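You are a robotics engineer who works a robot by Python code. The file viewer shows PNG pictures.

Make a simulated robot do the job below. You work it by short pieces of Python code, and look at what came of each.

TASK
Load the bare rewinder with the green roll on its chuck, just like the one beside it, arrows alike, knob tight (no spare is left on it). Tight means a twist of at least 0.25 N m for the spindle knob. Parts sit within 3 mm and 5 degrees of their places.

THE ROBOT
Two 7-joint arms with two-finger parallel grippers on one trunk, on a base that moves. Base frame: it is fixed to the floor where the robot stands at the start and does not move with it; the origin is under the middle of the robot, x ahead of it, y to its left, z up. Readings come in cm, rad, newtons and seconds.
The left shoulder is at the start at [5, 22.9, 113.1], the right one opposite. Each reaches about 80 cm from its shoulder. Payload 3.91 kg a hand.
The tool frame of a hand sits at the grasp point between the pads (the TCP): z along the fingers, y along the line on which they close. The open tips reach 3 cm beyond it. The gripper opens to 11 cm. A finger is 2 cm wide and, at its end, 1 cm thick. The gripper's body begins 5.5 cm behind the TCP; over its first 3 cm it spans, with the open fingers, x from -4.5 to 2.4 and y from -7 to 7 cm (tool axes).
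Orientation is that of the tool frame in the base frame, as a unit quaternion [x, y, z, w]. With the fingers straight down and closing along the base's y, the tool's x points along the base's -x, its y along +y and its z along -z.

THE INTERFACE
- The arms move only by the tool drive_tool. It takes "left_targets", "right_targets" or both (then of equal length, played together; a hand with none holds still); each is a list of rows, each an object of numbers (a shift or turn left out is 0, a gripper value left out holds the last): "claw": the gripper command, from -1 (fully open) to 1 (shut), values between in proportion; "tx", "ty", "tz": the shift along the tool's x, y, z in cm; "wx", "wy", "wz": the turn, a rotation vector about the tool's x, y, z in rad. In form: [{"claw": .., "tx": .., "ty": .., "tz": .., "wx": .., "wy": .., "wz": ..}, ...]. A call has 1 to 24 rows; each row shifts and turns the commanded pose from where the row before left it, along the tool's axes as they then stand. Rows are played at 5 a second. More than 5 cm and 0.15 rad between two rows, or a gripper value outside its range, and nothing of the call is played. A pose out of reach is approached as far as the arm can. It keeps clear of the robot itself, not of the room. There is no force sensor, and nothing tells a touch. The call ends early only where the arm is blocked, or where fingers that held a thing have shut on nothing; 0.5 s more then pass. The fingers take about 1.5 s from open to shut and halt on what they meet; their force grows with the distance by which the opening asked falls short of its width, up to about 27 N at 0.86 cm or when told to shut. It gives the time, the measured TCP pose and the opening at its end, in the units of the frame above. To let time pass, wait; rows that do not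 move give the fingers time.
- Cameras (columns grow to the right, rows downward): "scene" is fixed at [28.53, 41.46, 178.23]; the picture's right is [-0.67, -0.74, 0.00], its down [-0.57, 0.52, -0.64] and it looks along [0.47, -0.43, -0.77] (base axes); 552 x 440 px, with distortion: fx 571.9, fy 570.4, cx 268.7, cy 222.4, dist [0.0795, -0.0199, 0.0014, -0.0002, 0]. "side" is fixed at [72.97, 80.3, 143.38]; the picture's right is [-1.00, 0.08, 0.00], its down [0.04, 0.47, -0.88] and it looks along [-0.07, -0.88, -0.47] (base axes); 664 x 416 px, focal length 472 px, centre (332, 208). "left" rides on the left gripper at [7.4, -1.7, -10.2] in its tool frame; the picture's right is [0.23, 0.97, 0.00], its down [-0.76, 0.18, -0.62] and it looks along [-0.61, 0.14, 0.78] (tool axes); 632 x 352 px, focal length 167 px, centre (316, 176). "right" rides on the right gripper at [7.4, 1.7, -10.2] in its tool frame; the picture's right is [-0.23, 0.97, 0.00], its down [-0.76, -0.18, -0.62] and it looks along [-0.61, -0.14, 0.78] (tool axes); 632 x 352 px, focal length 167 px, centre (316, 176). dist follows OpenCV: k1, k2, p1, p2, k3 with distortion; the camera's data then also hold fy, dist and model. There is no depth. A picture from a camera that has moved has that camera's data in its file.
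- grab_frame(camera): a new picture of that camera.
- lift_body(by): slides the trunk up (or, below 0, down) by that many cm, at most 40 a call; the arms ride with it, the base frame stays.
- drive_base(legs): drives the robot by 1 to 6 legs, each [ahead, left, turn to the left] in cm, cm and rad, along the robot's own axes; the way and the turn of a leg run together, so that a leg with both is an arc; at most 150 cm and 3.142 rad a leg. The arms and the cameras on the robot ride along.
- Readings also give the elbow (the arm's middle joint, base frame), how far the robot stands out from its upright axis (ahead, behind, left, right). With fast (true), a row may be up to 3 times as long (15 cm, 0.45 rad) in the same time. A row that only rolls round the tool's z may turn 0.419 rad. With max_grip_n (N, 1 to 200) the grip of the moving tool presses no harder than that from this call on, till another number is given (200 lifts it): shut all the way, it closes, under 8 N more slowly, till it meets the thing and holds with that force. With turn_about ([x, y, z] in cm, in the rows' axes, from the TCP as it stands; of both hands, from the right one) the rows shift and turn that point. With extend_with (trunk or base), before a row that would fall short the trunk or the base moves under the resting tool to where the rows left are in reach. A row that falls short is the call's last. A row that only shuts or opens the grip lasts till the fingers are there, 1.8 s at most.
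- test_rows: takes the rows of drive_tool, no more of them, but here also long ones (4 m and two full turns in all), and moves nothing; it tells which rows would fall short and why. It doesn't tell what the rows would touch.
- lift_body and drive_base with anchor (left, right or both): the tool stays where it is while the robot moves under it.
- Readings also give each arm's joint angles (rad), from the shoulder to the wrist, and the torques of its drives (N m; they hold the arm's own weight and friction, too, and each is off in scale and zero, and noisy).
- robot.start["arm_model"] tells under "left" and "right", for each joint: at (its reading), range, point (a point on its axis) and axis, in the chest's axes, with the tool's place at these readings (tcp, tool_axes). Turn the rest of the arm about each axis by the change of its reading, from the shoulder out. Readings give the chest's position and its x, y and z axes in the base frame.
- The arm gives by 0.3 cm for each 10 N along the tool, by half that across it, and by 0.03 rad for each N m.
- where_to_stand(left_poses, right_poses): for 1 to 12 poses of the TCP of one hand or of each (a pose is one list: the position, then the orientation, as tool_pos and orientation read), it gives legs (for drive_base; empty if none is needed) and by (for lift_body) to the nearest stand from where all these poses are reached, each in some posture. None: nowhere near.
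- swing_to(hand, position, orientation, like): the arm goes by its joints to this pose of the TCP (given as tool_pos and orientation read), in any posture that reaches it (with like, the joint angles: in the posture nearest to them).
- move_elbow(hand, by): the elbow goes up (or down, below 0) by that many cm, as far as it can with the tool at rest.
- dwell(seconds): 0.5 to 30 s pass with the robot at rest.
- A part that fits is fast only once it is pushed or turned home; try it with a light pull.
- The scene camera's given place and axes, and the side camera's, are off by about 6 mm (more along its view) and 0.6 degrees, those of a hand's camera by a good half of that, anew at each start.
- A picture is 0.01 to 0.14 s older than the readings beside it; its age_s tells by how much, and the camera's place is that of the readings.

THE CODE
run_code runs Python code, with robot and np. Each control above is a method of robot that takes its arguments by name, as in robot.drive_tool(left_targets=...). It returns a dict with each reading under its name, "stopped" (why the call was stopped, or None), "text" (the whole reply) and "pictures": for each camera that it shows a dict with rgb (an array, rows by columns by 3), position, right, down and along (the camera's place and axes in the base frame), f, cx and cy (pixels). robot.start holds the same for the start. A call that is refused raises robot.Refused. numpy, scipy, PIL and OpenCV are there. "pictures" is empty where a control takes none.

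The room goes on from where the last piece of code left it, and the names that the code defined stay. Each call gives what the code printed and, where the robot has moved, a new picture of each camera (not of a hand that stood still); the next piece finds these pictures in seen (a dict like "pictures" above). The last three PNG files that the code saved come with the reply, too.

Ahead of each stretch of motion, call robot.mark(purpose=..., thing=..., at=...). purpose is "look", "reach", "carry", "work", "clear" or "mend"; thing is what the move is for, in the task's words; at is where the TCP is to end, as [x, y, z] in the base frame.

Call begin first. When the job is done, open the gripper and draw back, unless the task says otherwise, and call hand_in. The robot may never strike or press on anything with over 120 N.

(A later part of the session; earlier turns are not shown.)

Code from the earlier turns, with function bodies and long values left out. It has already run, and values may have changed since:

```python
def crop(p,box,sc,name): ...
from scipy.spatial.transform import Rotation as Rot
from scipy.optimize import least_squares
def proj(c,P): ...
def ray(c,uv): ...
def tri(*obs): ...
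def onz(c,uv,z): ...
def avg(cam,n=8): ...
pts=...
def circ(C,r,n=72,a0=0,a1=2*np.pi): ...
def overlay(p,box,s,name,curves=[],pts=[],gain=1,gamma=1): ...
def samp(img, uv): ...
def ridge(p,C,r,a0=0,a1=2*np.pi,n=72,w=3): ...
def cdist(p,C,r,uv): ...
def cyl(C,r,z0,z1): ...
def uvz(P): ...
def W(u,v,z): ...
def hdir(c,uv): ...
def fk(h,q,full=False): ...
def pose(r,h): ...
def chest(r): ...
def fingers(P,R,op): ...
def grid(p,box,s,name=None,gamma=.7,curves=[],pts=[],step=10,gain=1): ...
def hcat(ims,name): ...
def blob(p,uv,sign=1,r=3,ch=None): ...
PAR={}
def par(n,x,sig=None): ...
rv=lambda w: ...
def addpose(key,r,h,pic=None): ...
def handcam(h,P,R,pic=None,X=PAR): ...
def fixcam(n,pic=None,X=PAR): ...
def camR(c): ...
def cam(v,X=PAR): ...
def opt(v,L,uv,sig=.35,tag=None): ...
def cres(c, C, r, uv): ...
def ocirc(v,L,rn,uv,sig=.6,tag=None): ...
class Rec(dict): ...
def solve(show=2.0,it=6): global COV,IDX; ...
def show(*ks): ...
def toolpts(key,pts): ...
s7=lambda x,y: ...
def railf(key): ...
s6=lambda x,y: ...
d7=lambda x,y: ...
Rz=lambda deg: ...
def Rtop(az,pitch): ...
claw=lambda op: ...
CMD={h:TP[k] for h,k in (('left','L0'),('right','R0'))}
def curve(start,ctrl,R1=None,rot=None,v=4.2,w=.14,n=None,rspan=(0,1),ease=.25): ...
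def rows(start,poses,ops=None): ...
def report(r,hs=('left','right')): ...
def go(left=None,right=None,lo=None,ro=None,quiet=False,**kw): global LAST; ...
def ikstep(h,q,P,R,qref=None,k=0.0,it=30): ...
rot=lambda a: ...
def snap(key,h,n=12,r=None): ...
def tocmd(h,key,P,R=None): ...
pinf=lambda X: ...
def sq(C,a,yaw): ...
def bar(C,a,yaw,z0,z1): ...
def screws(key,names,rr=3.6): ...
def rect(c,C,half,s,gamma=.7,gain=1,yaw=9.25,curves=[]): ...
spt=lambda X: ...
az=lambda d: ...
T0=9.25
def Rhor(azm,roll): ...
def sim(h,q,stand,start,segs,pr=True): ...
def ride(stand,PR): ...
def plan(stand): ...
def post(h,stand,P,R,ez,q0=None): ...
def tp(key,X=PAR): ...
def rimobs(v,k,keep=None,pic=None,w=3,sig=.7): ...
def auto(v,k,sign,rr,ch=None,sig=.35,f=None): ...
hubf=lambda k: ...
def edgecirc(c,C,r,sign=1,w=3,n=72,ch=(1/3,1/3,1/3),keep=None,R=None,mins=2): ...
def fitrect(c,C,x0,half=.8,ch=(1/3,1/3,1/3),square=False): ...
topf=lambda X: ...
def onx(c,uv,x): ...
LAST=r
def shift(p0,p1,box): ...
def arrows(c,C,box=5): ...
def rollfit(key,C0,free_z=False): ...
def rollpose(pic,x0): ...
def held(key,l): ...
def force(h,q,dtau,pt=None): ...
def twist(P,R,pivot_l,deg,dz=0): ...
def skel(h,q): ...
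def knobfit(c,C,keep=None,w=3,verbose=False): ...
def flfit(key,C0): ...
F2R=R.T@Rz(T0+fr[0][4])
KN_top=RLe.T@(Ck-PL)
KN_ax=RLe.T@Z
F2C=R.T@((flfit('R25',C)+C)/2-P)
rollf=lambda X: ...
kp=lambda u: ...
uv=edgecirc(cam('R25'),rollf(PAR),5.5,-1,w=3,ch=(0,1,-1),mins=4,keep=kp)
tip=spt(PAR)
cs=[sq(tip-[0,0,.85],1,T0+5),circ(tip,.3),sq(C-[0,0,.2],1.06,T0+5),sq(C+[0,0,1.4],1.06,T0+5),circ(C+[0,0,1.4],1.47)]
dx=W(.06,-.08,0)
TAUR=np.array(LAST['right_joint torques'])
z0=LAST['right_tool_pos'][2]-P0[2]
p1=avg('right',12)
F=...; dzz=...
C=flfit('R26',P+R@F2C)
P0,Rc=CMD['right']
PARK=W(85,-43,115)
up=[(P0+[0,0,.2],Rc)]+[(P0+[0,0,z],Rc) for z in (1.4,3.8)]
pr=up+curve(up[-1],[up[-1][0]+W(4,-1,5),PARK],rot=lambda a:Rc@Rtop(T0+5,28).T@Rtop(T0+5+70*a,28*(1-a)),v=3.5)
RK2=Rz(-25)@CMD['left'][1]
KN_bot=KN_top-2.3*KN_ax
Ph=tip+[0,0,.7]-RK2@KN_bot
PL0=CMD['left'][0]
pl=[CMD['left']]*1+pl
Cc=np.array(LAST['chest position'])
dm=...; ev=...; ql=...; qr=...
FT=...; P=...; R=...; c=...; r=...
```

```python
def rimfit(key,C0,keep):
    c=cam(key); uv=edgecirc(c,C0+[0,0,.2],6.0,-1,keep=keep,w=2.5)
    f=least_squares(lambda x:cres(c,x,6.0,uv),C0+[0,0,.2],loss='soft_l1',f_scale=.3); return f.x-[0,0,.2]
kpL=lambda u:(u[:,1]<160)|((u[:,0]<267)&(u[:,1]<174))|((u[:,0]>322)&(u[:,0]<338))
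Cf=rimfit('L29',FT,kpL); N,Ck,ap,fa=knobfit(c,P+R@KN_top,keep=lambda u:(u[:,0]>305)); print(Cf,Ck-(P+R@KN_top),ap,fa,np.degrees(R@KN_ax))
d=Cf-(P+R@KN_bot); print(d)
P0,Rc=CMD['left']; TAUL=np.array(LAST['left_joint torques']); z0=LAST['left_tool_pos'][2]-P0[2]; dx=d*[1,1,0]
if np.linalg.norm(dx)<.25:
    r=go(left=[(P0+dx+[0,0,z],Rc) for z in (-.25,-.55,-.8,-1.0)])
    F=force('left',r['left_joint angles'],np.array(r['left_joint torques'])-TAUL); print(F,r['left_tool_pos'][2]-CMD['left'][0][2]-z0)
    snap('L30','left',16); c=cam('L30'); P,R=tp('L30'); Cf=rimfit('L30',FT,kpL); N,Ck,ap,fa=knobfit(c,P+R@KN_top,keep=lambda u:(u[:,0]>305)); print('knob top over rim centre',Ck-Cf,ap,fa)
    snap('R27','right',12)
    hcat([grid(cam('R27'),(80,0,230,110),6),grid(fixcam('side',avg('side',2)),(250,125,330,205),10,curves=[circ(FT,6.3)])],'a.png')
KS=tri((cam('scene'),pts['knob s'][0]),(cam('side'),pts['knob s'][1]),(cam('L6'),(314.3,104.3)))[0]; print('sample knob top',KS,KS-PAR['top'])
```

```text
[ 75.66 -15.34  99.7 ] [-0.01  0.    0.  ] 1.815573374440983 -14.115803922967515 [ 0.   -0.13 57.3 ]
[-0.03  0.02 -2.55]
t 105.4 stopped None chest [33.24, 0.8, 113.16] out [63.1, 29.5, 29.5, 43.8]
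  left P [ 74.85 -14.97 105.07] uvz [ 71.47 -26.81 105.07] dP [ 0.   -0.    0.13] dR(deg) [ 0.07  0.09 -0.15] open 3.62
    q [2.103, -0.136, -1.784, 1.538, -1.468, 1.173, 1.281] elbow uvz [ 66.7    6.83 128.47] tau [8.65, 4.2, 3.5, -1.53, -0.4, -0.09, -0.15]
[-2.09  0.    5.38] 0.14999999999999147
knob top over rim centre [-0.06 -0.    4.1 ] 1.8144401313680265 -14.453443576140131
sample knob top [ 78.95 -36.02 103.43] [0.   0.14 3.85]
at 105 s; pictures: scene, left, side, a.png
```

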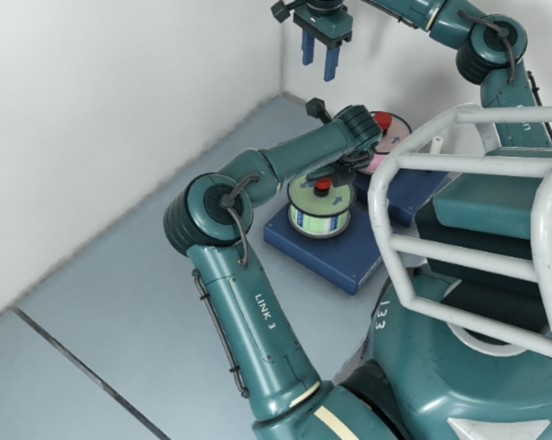

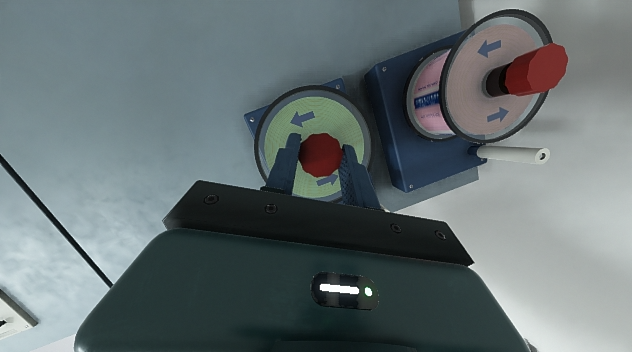

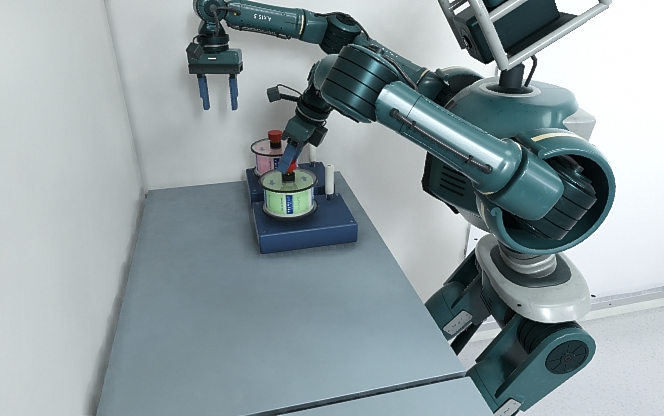

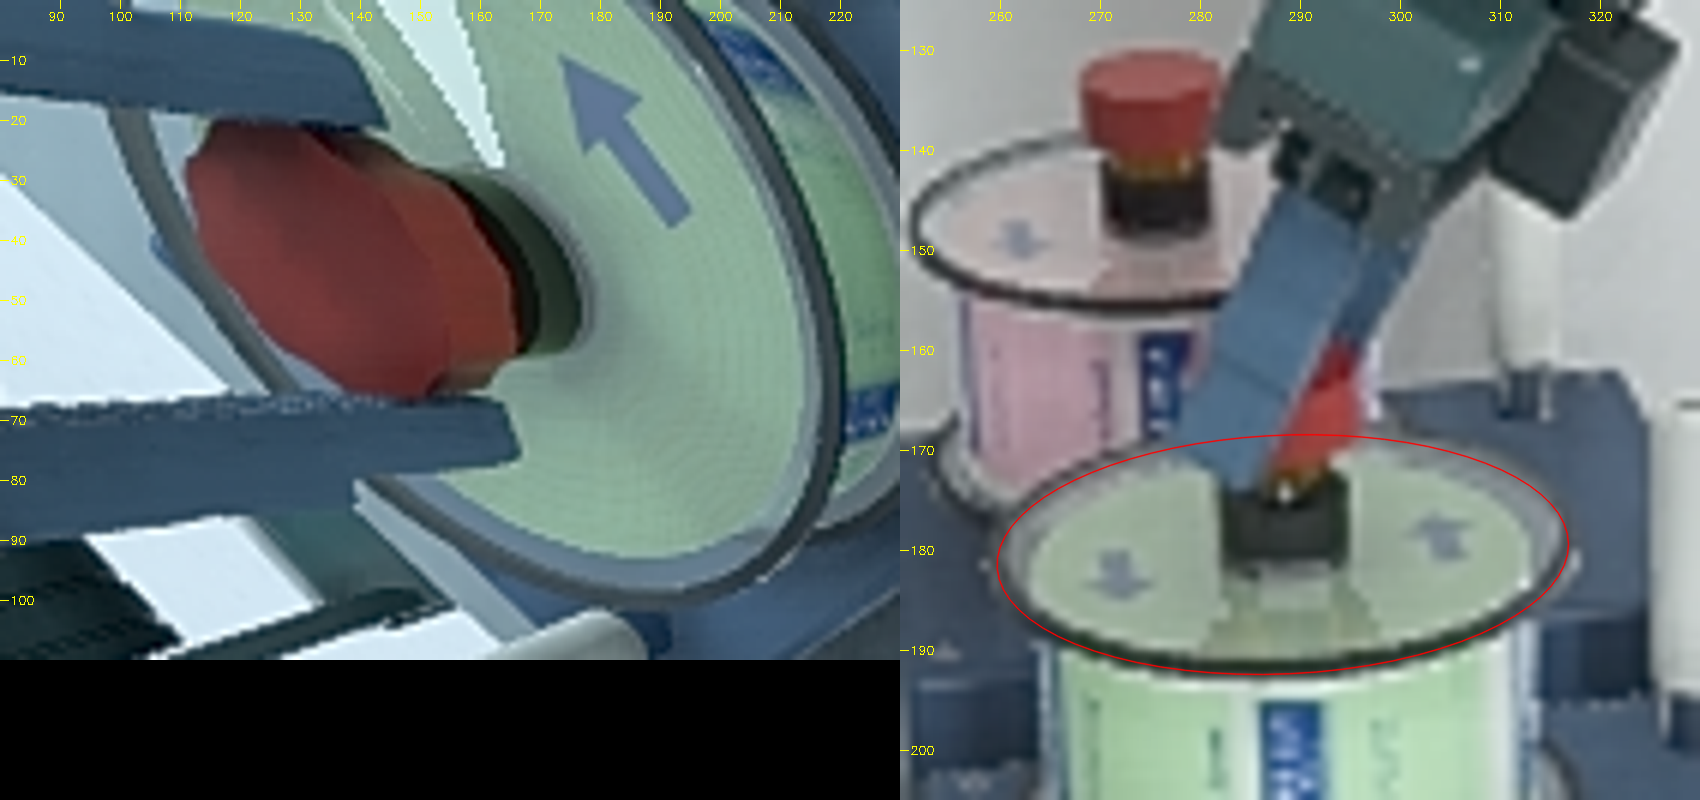

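```python
P0,Rc=CMD['left']; angs=np.cumsum([4]+[8.4]*15+[4])
pl=[twist(P0,Rc,KN_bot,-a,-.05*a/134) for a in angs]
ql=LAST['left_joint angles']; B=skel('right',LAST['right_joint angles']); dm=99
for P_,R_ in pl:
    ql,e1,el=ikstep('left',ql,P_-Cc,R_,it=6); dm=min(dm,np.linalg.norm(skel('left',ql)[:,None]-B[None],axis=2).min())
t=robot.test_rows(left_targets=rows(CMD['left'],pl))['text']; print(dm,ql,t)
if dm>11 and t.startswith('every'):
    robot.mark(purpose='work',thing='spindle knob',at=pl[-1][0].round(1).tolist())
    r=go(left=pl)
    snap('L31','left',16); c=cam('L31'); P,R=tp('L31'); Cf=rimfit('L31',FT,kpL); N,Ck,ap,fa=knobfit(c,P+R@KN_top,keep=lambda u:(u[:,0]>305)); print('knob top over rim centre',Ck-Cf,ap,fa,Ck-(P+R@KN_top))
    sd1=avg('side',2); snap('R28','right',8); print(arrows(cam('R28'),rollf(PAR)))
    hcat([grid(c,(235,70,395,215),5.5),grid(fixcam('side',sd1),(250,125,330,205),10,curves=[circ(FT,6.3)])],'a.png')
```

```text
12.086253402291431 [ 1.71 -0.31 -1.45  0.71 -1.08  1.77 -1.64] every row is in reach
t 109.3 stopped None chest [33.19, 0.83, 113.15] out [63.0, 29.5, 29.5, 43.8]
  left P [ 76.3  -15.01 105.15] uvz [ 72.9  -27.08 105.15] dP [-0.06  0.01  0.26] dR(deg) [-0.2   0.45 -0.06] open 3.62
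    q [1.703, -0.316, -1.428, 0.688, -1.096, 1.789, -1.644] elbow uvz [ 68.04   1.28 117.36] tau [12.08, 1.33, 2.59, 0.04, -0.4, -0.42, -0.21]
knob top over rim centre [-0.01  0.1   4.17] 1.8136984779884806 -4.773411128906467 [0.01 0.   0.  ]
[(3.2, 3097), (141.8, 20473), (-153.3, 5088)]
at 109 s; pictures: scene, left, side, a.png
```

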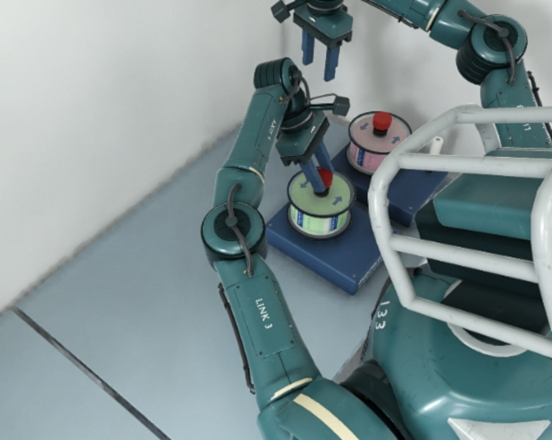

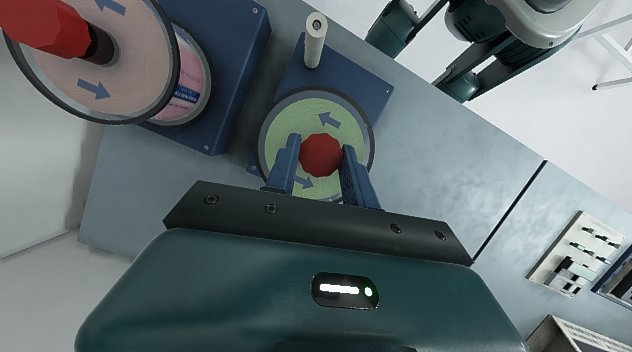

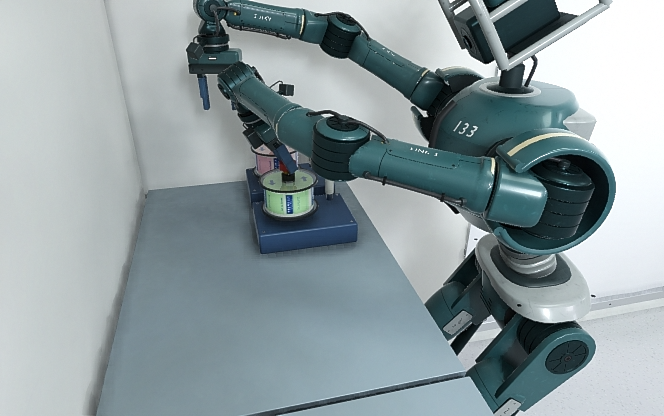

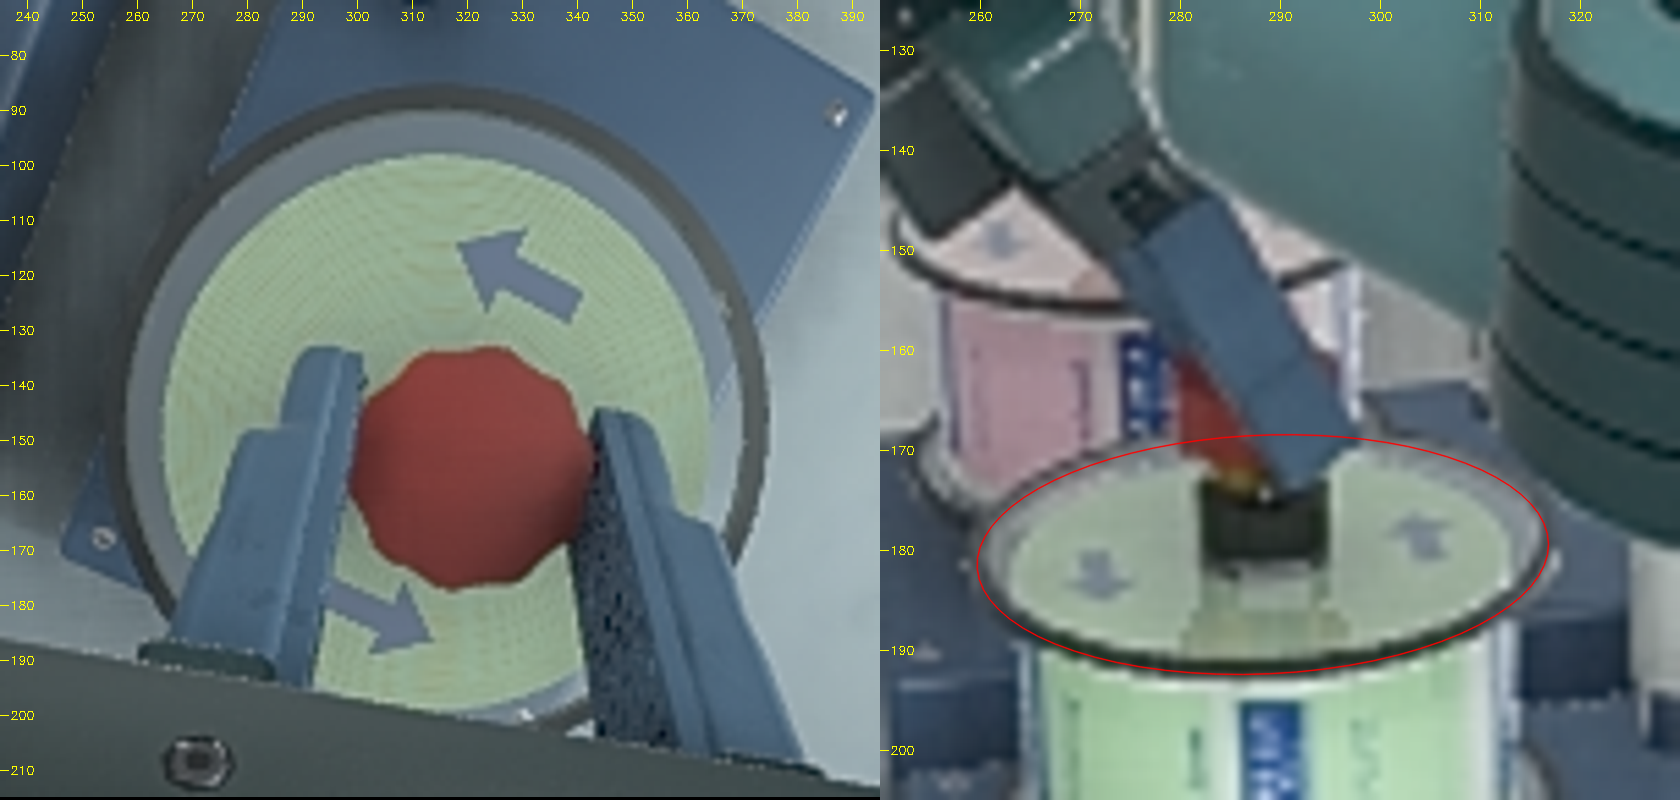

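```python
P0,Rc=CMD['left']; TAUL=np.array(LAST['left_joint torques']); zprev=LAST['left_tool_pos'][2]
r=go(left=[(P0+[0,0,.3],Rc),(P0+[0,0,.55],Rc)])
print('rose by',r['left_tool_pos'][2]-zprev,force('left',r['left_joint angles'],np.array(r['left_joint torques'])-TAUL))
snap('L32','left',16); c=cam('L32'); P,R=tp('L32'); Cf=rimfit('L32',FT,kpL); N,Ck,ap,fa=knobfit(c,P+R@KN_top,keep=lambda u:(u[:,0]>305)); print('knob top over rim centre',Ck-Cf,ap,fa,Ck-(P+R@KN_top))
hcat([grid(sd1,(270,150,310,195),14),grid(avg('side',2),(270,150,310,195),14)],'a.png')
```

```text
t 109.9 stopped None chest [33.34, 0.77, 113.04] out [63.1, 29.5, 29.5, 43.8]
  left P [ 76.3  -15.02 105.15] uvz [ 72.89 -27.09 105.15] dP [-0.06  0.   -0.29] dR(deg) [-0.2   0.45 -0.06] open 3.62
    q [1.705, -0.312, -1.426, 0.696, -1.096, 1.789, -1.639] elbow uvz [ 67.92   1.59 117.03] tau [15.51, 2.99, 5.53, 0.47, 0.55, -0.26, -0.05]
rose by 0.0 [  0.43  -0.54 -10.86]
knob top over rim centre [-0.01  0.1   4.17] 1.8134916841877586 -4.886543962188874 [0.01 0.   0.  ]
at 110 s; pictures: scene, side, a.png
```

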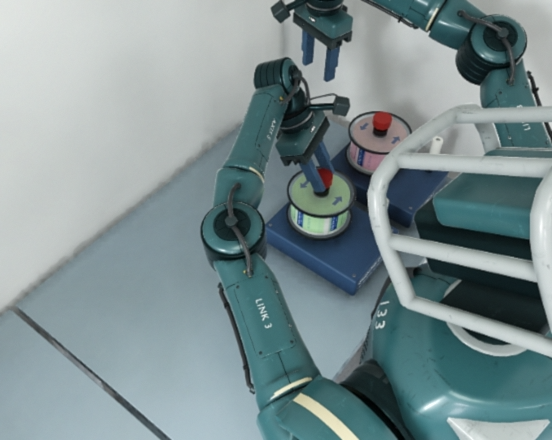

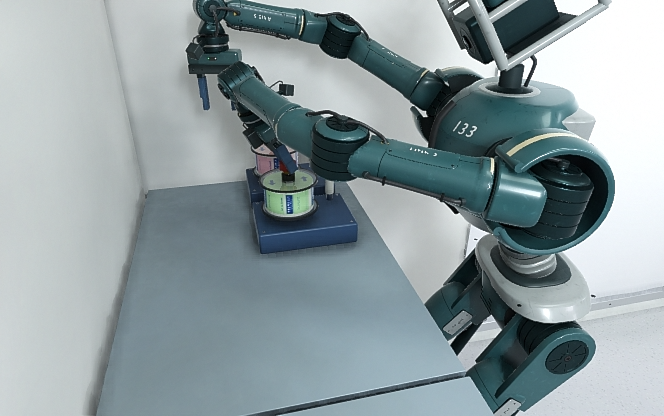

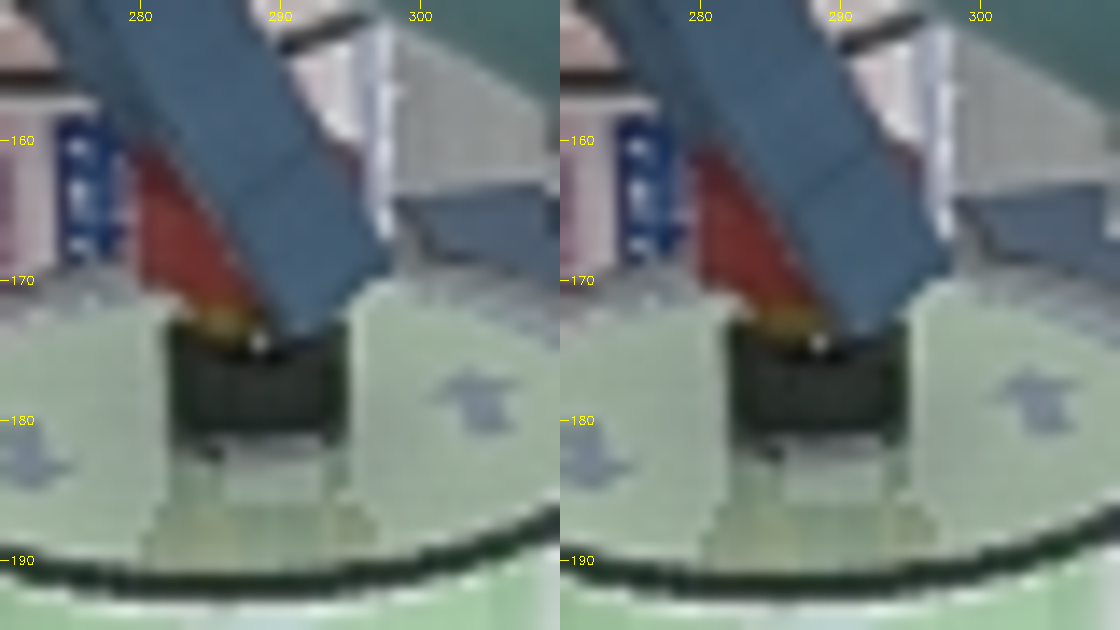

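```python
KT=Ck.copy(); FT=np.array([*tip[:2],99.66]); FA=fa; print(KT,Cf)
P0,Rc=CMD['left']; Cc=np.array(LAST['chest position']); stand=(Cc,-.1)
up=[(P0+[0,0,-.28],Rc),(P0+[0,0,-.28],Rc),(P0+[0,0,1],Rc),(P0+W(0,.3,3.4),Rc)]
for azh in (-82,-95,-110):
  for roll in (180,0):
    RH=Rhor(T0+azh,roll); Ppre=FT-12.3*RH[:,2]
    pl=curve(up[-1],[up[-1][0]+W(0,5,3),Ppre-3*RH[:,2]+[0,0,8],Ppre],RH,v=3.5,w=.145)
    q=LAST['left_joint angles']; w=0
    for P_,R_ in up+pl: q,e,el=ikstep('left',q,P_-Cc,R_,it=6); w=max(w,e)
    print(azh,roll,len(pl),q,round(w,3),uvz(el+Cc),robot.test_rows(left_targets=rows(CMD['left'],(up+pl)[1::2]))['text'])
```

```text
[ 75.54 -15.42 103.79] [ 75.55 -15.52  99.62]
-82 180 14 [ 0.82  0.73 -1.23  2.16 -2.34  0.13 -1.36] 0.0 [62.78 33.21 96.85] every row is in reach
-82 0 22 [ 1.01  0.76 -1.45  2.16 -0.51 -0.1   0.03] 0.0 [ 64.93  33.61 100.66] every row is in reach
-95 180 14 [ 0.68  0.59 -0.91  1.92 -1.11  0.56 -2.63] 0.0 [61.63 30.04 93.03] every row is in reach
-95 0 21 [ 1.01  0.72 -1.34  1.92 -0.45  0.34  0.01] 0.0 [ 65.57  32.46 100.41] every row is in reach
-110 180 14 [ 0.77  0.42 -0.84  1.57 -0.91  1.   -2.83] 0.0 [64.35 24.94 93.31] every row is in reach
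-110 0 20 [ 1.08  0.57 -1.31  1.57 -0.39  0.81 -0.02] 0.0 [ 67.99  28.21 100.8 ] every row is in reach
at 110 s; pictures: scene, side
```

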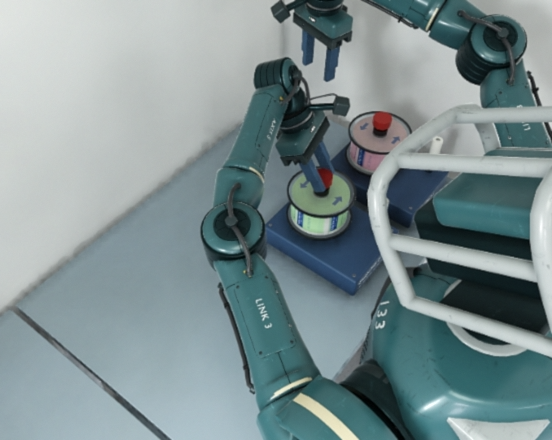

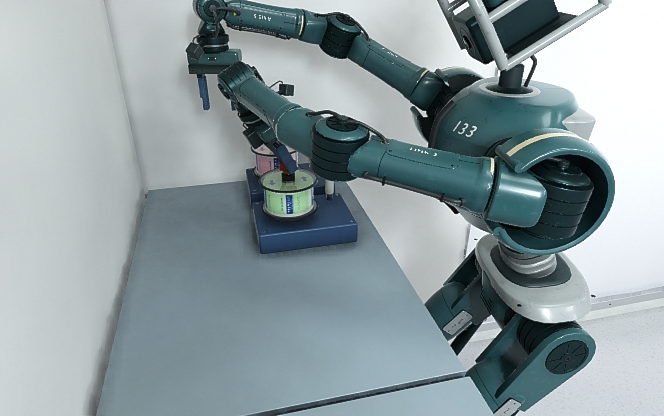

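```python
HP=np.array([[x,y,z] for x in (-1,1) for y in (-4.5,-3,3,4.5) for z in (3,0,-3)]+[[x,y,z] for x in (-4.5,2.5) for y in (-5.5,5.5) for z in (-5.5,-10)]+[[x,-1.7,-10.5] for x in (7,10.5)])
def clear(h,q):
    p,R_=fk(h,q); Q=HP@R_.T+p+Cc; d=Q-FT; rr=np.hypot(d[:,0],d[:,1])
    return min(np.hypot(np.clip(rr-6.5,0,None),np.clip(d[:,2]-.2,0,None)).min(),np.hypot(np.clip(rr-2,0,None),np.clip(d[:,2]-4.2,0,None)).min()),Q[:,2].min()
up2=up+[(P0+W(.3,1.8,5.5),Rc),(P0+W(.8,5,6.3),Rc),(P0+W(1,8,6.3),Rc)]
q1=LAST['left_joint angles']
for P_,R_ in up2: q1,e,el=ikstep('left',q1,P_-Cc,R_,it=6)
print(q1,robot.test_rows(left_targets=rows(CMD['left'],up2))['text'])
for azh in (-85,-105):
  for roll in (180,0):
    RH=Rhor(T0+azh,roll); Ppre=FT-13*RH[:,2]
    for qg in post('left',stand,Ppre,RH,113):
        cl=np.array([clear('left',q1+(qg-q1)*a) for a in np.linspace(0,1,25)]); print(azh,roll,qg,np.abs(qg-q1).max().round(2),cl.min(0))
```

```text
[ 1.78 -0.04 -1.35  1.01 -1.02  1.87 -1.52] every row is in reach
-85 180 [ 1.61  0.7  -2.1   2.12 -1.48 -0.47 -1.88] 2.34 [ 0.   92.28]
-85 180 [ 1.61  0.7  -2.1   2.12  1.66  0.47  1.26] 2.78 [ 1.28 94.16]
-85 0 [ 1.61  0.7  -2.1   2.12 -1.48 -0.47  1.26] 2.78 [ 0.   92.59]
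-85 0 [ 1.61  0.7  -2.1   2.12  1.66  0.47 -1.88] 2.68 [ 1.03 94.15]
-105 180 [ 1.6   0.6  -2.05  1.7  -2.57 -0.71 -0.75] 2.58 [ 3.1  94.16]
-105 180 [ 1.6   0.6  -2.05  1.7   0.58  0.71  2.4 ] 3.92 [ 0.89 94.16]
-105 0 [ 1.6   0.6  -2.05  1.7  -2.57 -0.71  2.4 ] 3.92 [ 3.24 94.16]
-105 0 [ 1.6   0.6  -2.05  1.7   0.58  0.71 -0.75] 1.6 [ 0.69 94.16]
at 110 s; pictures: scene, side
```

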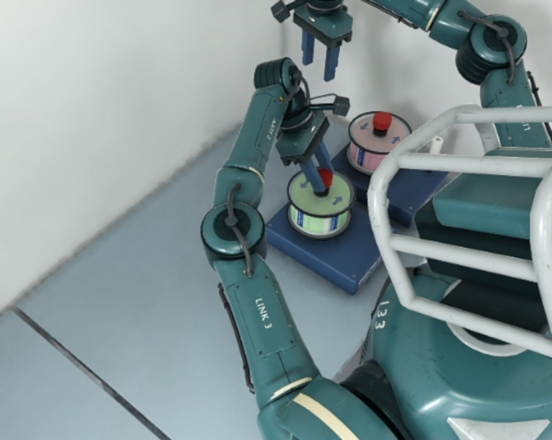

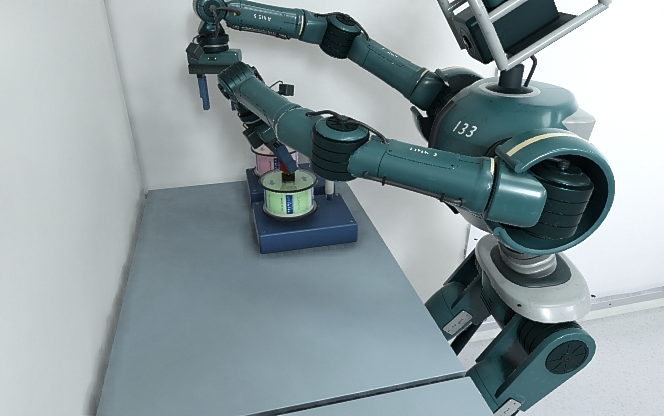

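```python
up2=up+[(P0+W(.3,1.8,5.5),Rc),(P0+W(1,5.5,6.3),Rz(6)@Rc),(P0+W(2,9.5,6.3),Rz(13)@Rc),(P0+W(2.5,12,6.3),Rz(18)@Rc)]
q1=LAST['left_joint angles']
for P_,R_ in up2: q1,e,el=ikstep('left',q1,P_-Cc,R_,it=6)
RH=Rhor(T0-108,0); Ppre=FT-15.5*RH[:,2]+[0,0,1.5]; qg=post('left',stand,Ppre,RH,114)[1]
cl=np.array([clear('left',q1+(qg-q1)*a) for a in np.linspace(0,1,25)]); print(q1,qg,cl.min(0))
if cl[:,0].min()>3:
    robot.mark(purpose='clear',thing='spindle knob',at=up2[-1][0].round(1).tolist())
    r=go(left=up2,lo=[0]+[5.8]*7)
    if not r['stopped']:
        robot.mark(purpose='reach',thing='upper flange',at=(FT-8.7*RH[:,2]).round(1).tolist())
        r=robot.swing_to(hand='left',position=Ppre.tolist(),orientation=Rot.from_matrix(RH).as_quat().tolist(),like=qg.tolist()); LAST=r
        CMD['left']=(Ppre,RH); report(r,['left'])
        snap('L33','left',20)
        grid(cam('L33'),(220,10,390,170),7,'a.png',gamma=.8,curves=[circ(FT+[0,0,.2],6.48),circ(FT-[0,0,.2],6.48),circ([*FT[:2],KT[2]],1.9)])
```

```text
[ 1.77  0.18 -1.35  1.24 -1.01  1.74 -1.22] [ 1.64  0.63 -2.05  1.65  0.48  0.83 -0.62] [ 3.25 95.66]
t 112.2 stopped None chest [33.31, 0.8, 113.04] out [63.1, 29.5, 33.1, 43.8]
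  left P [ 76.9   -2.86 111.69] uvz [ 75.44 -15.18 111.69] dP [ 0.   -0.08 -0.05] dR(deg) [-0.14  0.18  0.04] open 5.84
    q [1.778, 0.176, -1.368, 1.234, -0.998, 1.726, -1.234] elbow uvz [ 72.12  15.78 119.61] tau [13.17, -0.04, 5.52, 0.03, 0.53, -0.12, -0.22]
t 114.7 stopped None chest [33.36, 0.89, 113.24] out [63.1, 29.5, 47.2, 43.8]
  left P [ 78.06  -0.04 101.01] uvz [ 77.04 -12.59 101.01] dP [ 0.08 -0.02 -0.15] dR(deg) [0.17 0.07 0.23] open 5.84
    q [1.592, 0.642, -1.986, 1.642, 0.403, 0.81, -0.567] elbow uvz [ 69.62  29.98 112.9 ] tau [12.75, -0.47, 6.41, 1.19, 0.56, 0.57, -0.22]
at 115 s; pictures: scene, left, side, a.png
```

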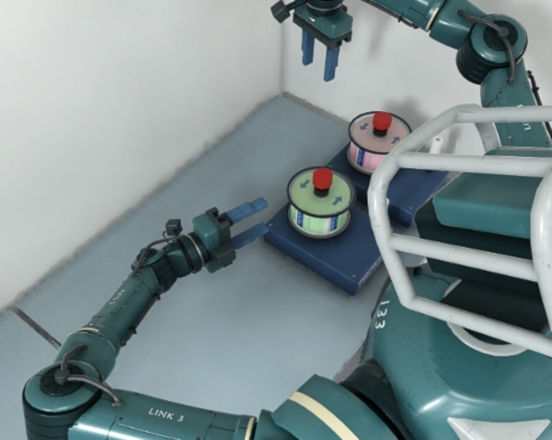

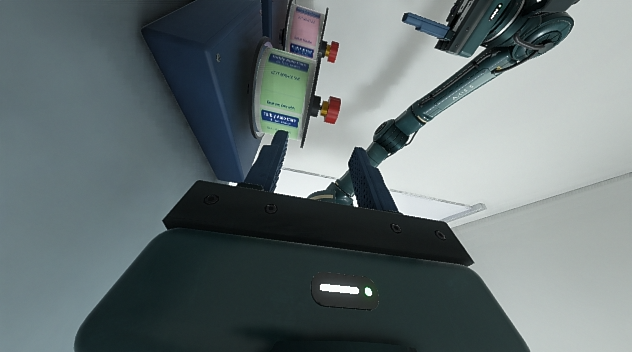

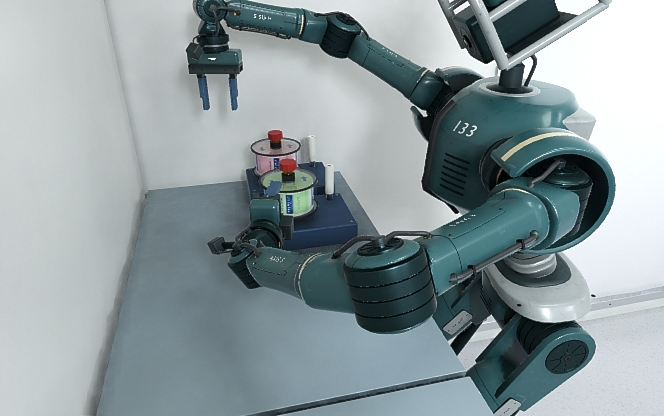

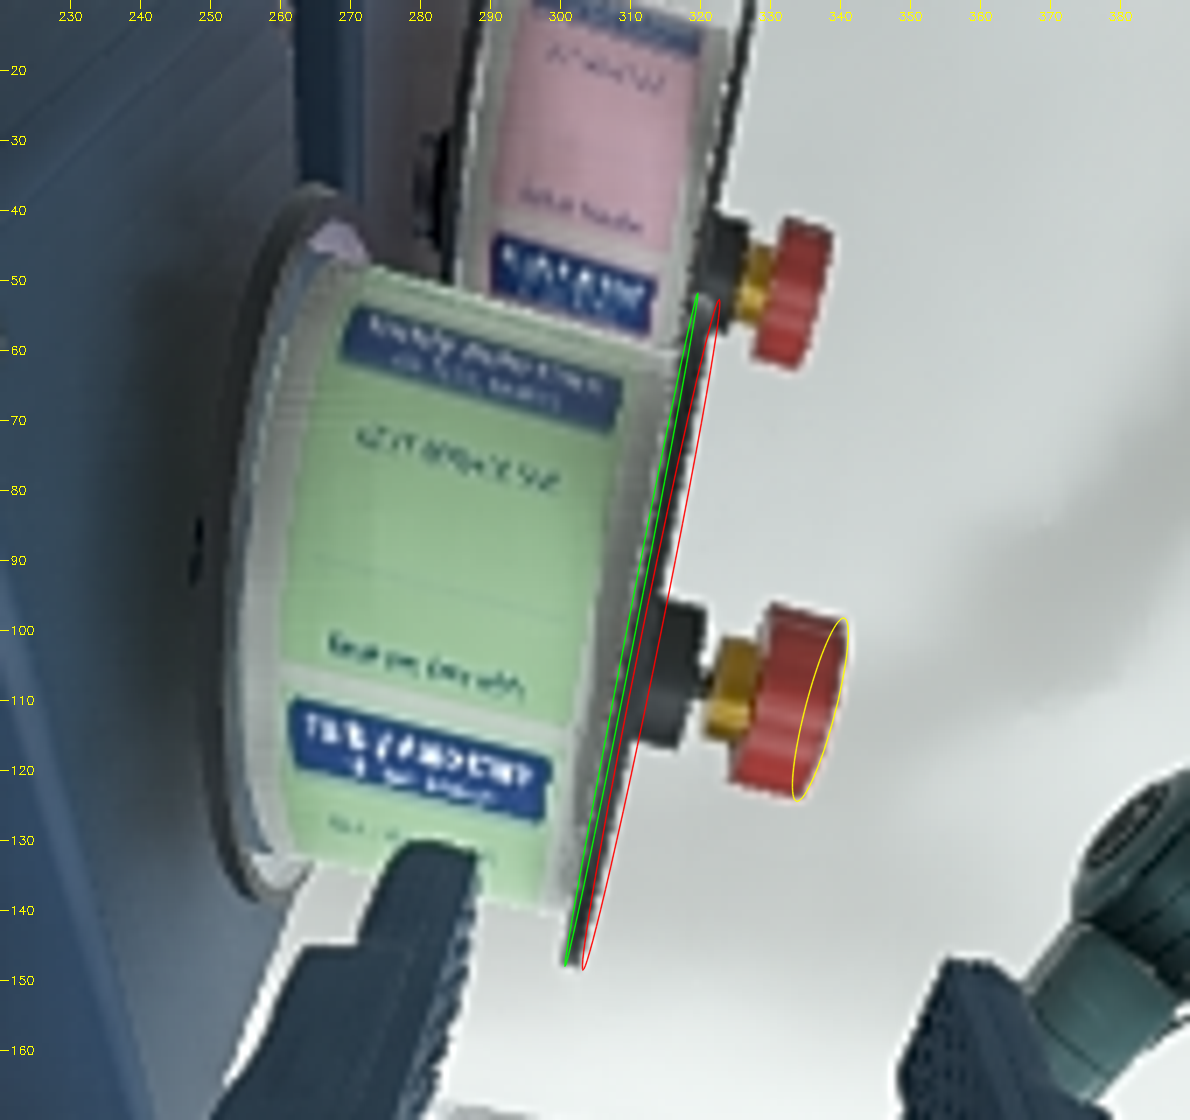

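```python
FT=np.array([*tip[:2],99.59]); Cc=np.array(LAST['chest position'])
PcL,RcL=tocmd('left','L33',FT-8.8*RH[:,2],RH)
pl=curve(CMD['left'],[PcL-3*RH[:,2],PcL],RcL,n=7)
PK=np.array([*tip[:2],105.0]); E=CMD['right'][1]@Rtop(T0+75,0).T
for AZ0 in (229.1,193.1,157.1):
    pr=curve(CMD['right'],[PK+W(2,-3,11),PK+[0,0,8],PK],rot=lambda a:Rtop(T0+75+(AZ0-75)*a,0),v=3,w=.148,rspan=(0,.85))
    q=LAST['right_joint angles']; ev=0
    for P_,R_ in pr: q,e,el=ikstep('right',q,P_-Cc,R_,it=6); ev=min(ev,uvz(el+Cc)[1])
    print(AZ0,len(pr),q,round(e,3),ev,uvz(el+Cc))
    if q[6]>-2.85 and e<.01 and ev>-52: break
print(np.degrees(Rot.from_matrix(E).as_rotvec()))
q2=q.copy()
for a in range(20,341,20):
    q2,e,el=ikstep('right',q2,PK-Cc,Rtop(T0+AZ0-a,0),it=6)
    if a%80==0 or a==340: print(a,q2,uvz(el+Cc))
```

```text
229.1 22 [ 1.9   0.75 -1.63  1.87 -1.29  1.66 -3.  ] 0.025 -50.86845192999202 [ 53.76 -50.87 120.93]
193.1 18 [ 1.99  0.74 -1.74  1.87 -1.24  1.59 -2.42] 0.0 -50.619161631489376 [ 53.24 -50.62 122.76]
[ 0.09 -0.09 -0.1 ]
80 [ 2.11  0.72 -1.89  1.87 -1.18  1.5  -1.06] [ 52.51 -50.   125.3 ]
160 [ 2.25  0.67 -2.07  1.87 -1.08  1.39  0.29] [ 51.6  -48.76 128.43]
240 [ 2.41  0.58 -2.29  1.87 -0.94  1.25  1.59] [ 50.45 -46.33 132.35]
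320 [ 2.58  0.41 -2.54  1.87 -0.72  1.08  2.82] [ 49.11 -41.73 136.8 ]
340 [ 2.64  0.32 -2.57  1.88 -0.6   1.02  3.  ] [ 48.52 -39.22 138.44]
at 115 s; pictures: none, as the robot has not moved
```

```python
robot.mark(purpose='reach',thing='spindle knob (right hand) and upper flange (left hand)',at=PK.round(1).tolist())
r=go(left=pl,lo=[4.5,3.2,2.0,2,2,2,2],right=pr,ro=5.4)
snap('L34','left',16); snap('R29','right',16); c=cam('R29'); P,R=tp('R29')
N,Ck,ap,fa=knobfit(c,np.array([*tip[:2],103.8]),keep=lambda u:u[:,1]>160); print(Ck,ap,fa,'knob in tool',R.T@(Ck-P),(az(R[:,1])-T0-fa+18)%36-18)
PL,RLe=tp('L34'); print('flange in left tool',RLe.T@(FT-PL))
hcat([grid(cam('L34'),(250,40,400,200),5.5,gamma=.8,curves=[circ(FT+[0,0,.2],6.48),circ(FT-[0,0,.2],6.48),circ([*FT[:2],103.8],1.9)]),grid(c,(260,100,380,210),8,curves=[circ(Ck,1.88),circ(FT+[0,0,.2],6)])],'a.png')
```

```text
t 118.5 stopped None chest [33.3, 0.77, 113.21] out [55.3, 29.5, 42.8, 48.5]
  left P [76.86 -6.55 99.74] uvz [ 74.81 -18.82  99.74] dP [-0.04  0.12  0.02] dR(deg) [-0.03 -0.    0.09] open 1.92
    q [1.506, 0.494, -1.913, 1.611, 0.428, 0.681, -0.618] elbow uvz [ 71.43  25.57 110.55] tau [12.44, -0.71, 6.53, 1.1, 0.54, 0.54, -0.17]
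  right P [ 75.65 -15.16 104.84] uvz [ 72.23 -27.12 104.84] dP [ 0.03  0.18 -0.16] dR(deg) [-0.11 -0.02 -0.09] open 5.38
    q [1.997, 0.731, -1.752, 1.874, -1.241, 1.583, -2.414] elbow uvz [ 53.52 -50.65 122.88] tau [11.11, -2.03, 5.73, -1.73, -0.04, 0.04, -0.1]
[ 75.7  -15.26 103.8 ] 1.8063354435622776 -5.476367557919151 knob in tool [ 0.04 -0.14  1.03] 0.4711507350724844
flange in left tool [ 0.05 -0.12  8.85]
at 119 s; pictures: scene, right, left, side, a.png
```

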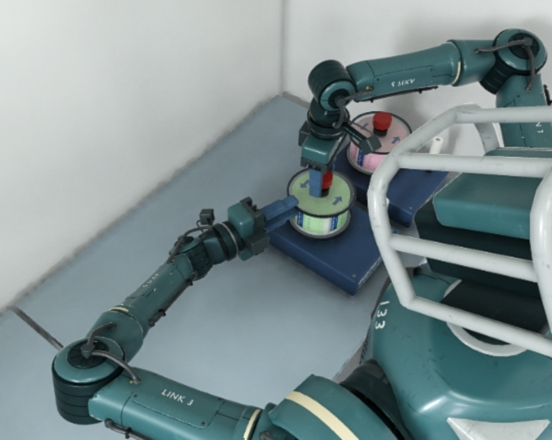

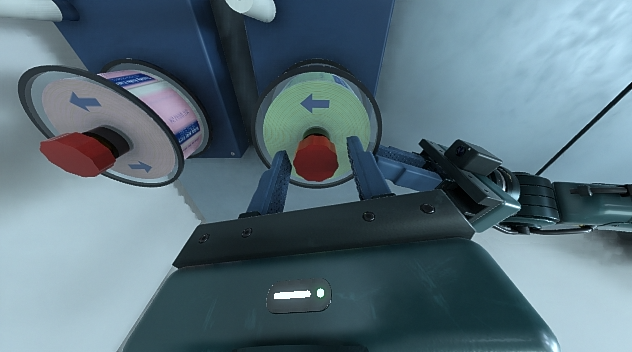

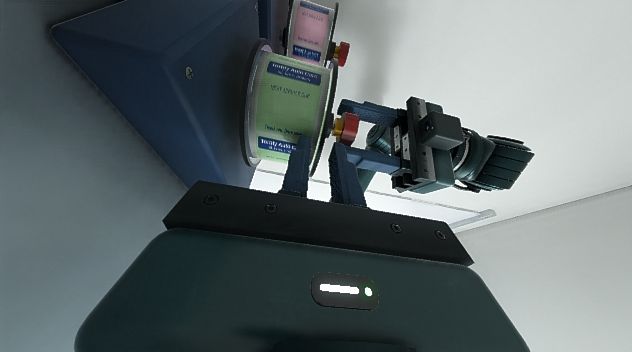

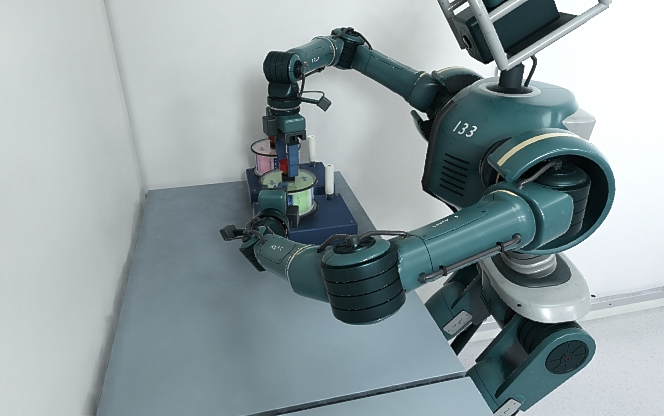

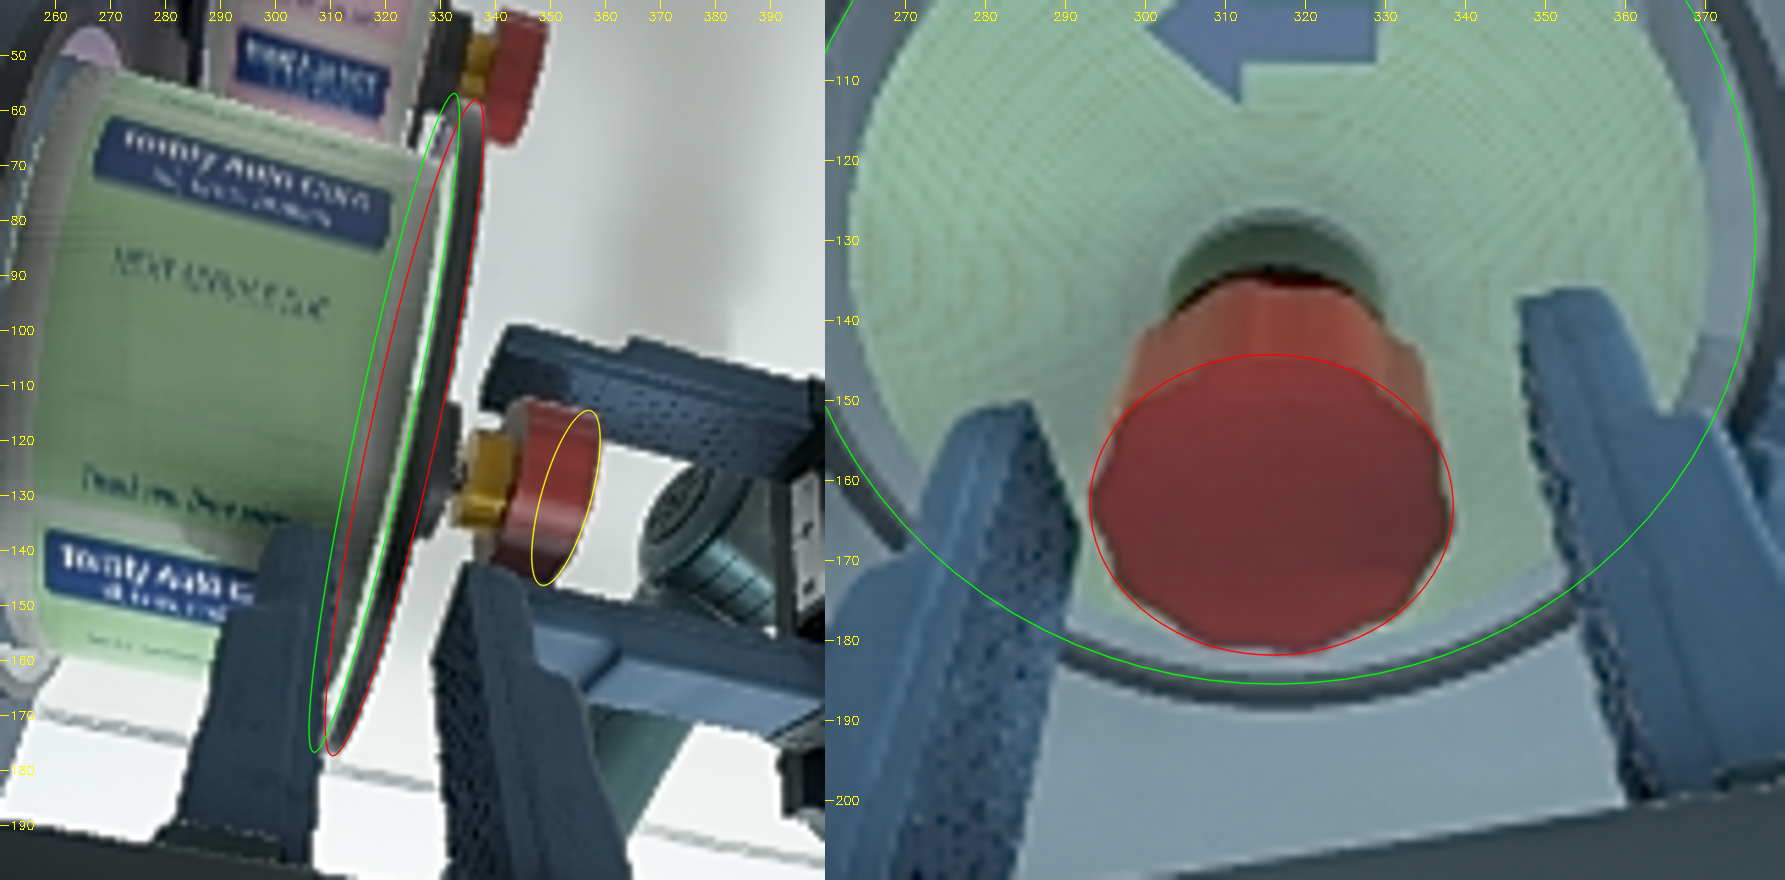

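```python
PL0,RcL=CMD['left']; PL1=PL0+[0,0,-.1]+.08*RcL[:,2]
robot.mark(purpose='work',thing='spindle knob',at=PK.round(1).tolist())
P0,Rc=CMD['right']; P1=P0+(Ck-P)*[1,1,0]
r=go(left=[(PL1,RcL)]*2,lo=[1.6,0],right=[(P1,Rc)]*2,ro=[4.8,0],max_grip_n=12)
def roll(deg,step=23.2,dz=0,**kw):
    "turn the right tool clockwise (from above) by deg about its own z"
    P,R=CMD['right']; n=int(np.ceil(abs(deg)/step)); path=[(P+R[:,2]*dz*(i+1)/n,R@Rz(deg*(i+1)/n)) for i in range(n)]
    r=go(right=path,quiet=True,**kw); Pm,Rm=pose(r,'right')
    print('t',r['t'],'q7',r['right_joint angles'][6],'tau7',r['right_joint torques'][6],'open',r['right_opening'],'z',Pm[2],'dP',Pm-CMD['right'][0],'lag',round(np.degrees(Rot.from_matrix(Rm@CMD['right'][1].T).as_rotvec()[2]),2),'elbow v',uvz(r['right_elbow'])[1].round(1),'L',r['left_opening'],r['left_joint torques'][4:]); return r
def state(k):
    snap('R'+k,'right',12); snap('L'+k,'left',16); c=cam('R'+k); P,R=tp('R'+k)
    print('arrows',arrows(c,rollf(PAR)))
    hcat([grid(cam('L'+k),(305,95,385,175),10,gamma=.8),grid(c,(250,70,390,205),6)],'a.png')
if .2<r['left_opening']<.6 and 3.4<r['right_opening']<3.9:
    for d in (116,116,92):
        r=roll(d)
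        if abs(r['right_joint torques'][6]+.12)>.2 or r['stopped']: break
state('s1')
```

```text
t 120.2 stopped None chest [33.3, 0.81, 113.21] out [55.3, 29.5, 42.7, 48.6]
  left P [76.92 -6.65 99.66] uvz [ 74.85 -18.93  99.66] dP [0.03 0.09 0.04] dR(deg) [-0.03 -0.    0.09] open 0.34
    q [1.504, 0.489, -1.911, 1.607, 0.426, 0.677, -0.616] elbow uvz [ 71.44  25.61 110.35] tau [12.77, 0.25, 6.42, 1.28, 0.57, 0.59, -0.18]
  right P [ 75.77 -15.34 104.88] uvz [ 72.32 -27.32 104.88] dP [ 0.13  0.14 -0.12] dR(deg) [0.   0.   0.02] open 3.67
    q [1.997, 0.738, -1.751, 1.874, -1.243, 1.583, -2.419] elbow uvz [ 53.52 -50.77 122.9 ] tau [10.93, 0.18, 5.32, -2.56, -0.37, 0.76, -0.11]
t 121.7 q7 -0.445 tau7 -0.05 open 3.67 z 104.81 dP [-0.08  0.08 -0.19] lag -0.08 elbow v -49.7 L 0.34 [0.53, 0.58, -0.19]
t 123.2 q7 1.503 tau7 0.01 open 3.67 z 104.76 dP [-0.17  0.13 -0.24] lag 0.1 elbow v -47.6 L 0.34 [0.56, 0.65, -0.2]
t 124.4 q7 3.011 tau7 -0.09 open 3.67 z 104.81 dP [ 0.02  0.15 -0.19] lag -0.2 elbow v -44.9 L 0.34 [0.57, 0.51, -0.14]
arrows [(-17.2, 4674), (96.0, 8268), (-178.0, 3139)]
at 124 s; pictures: scene, right, left, side, a.png
```

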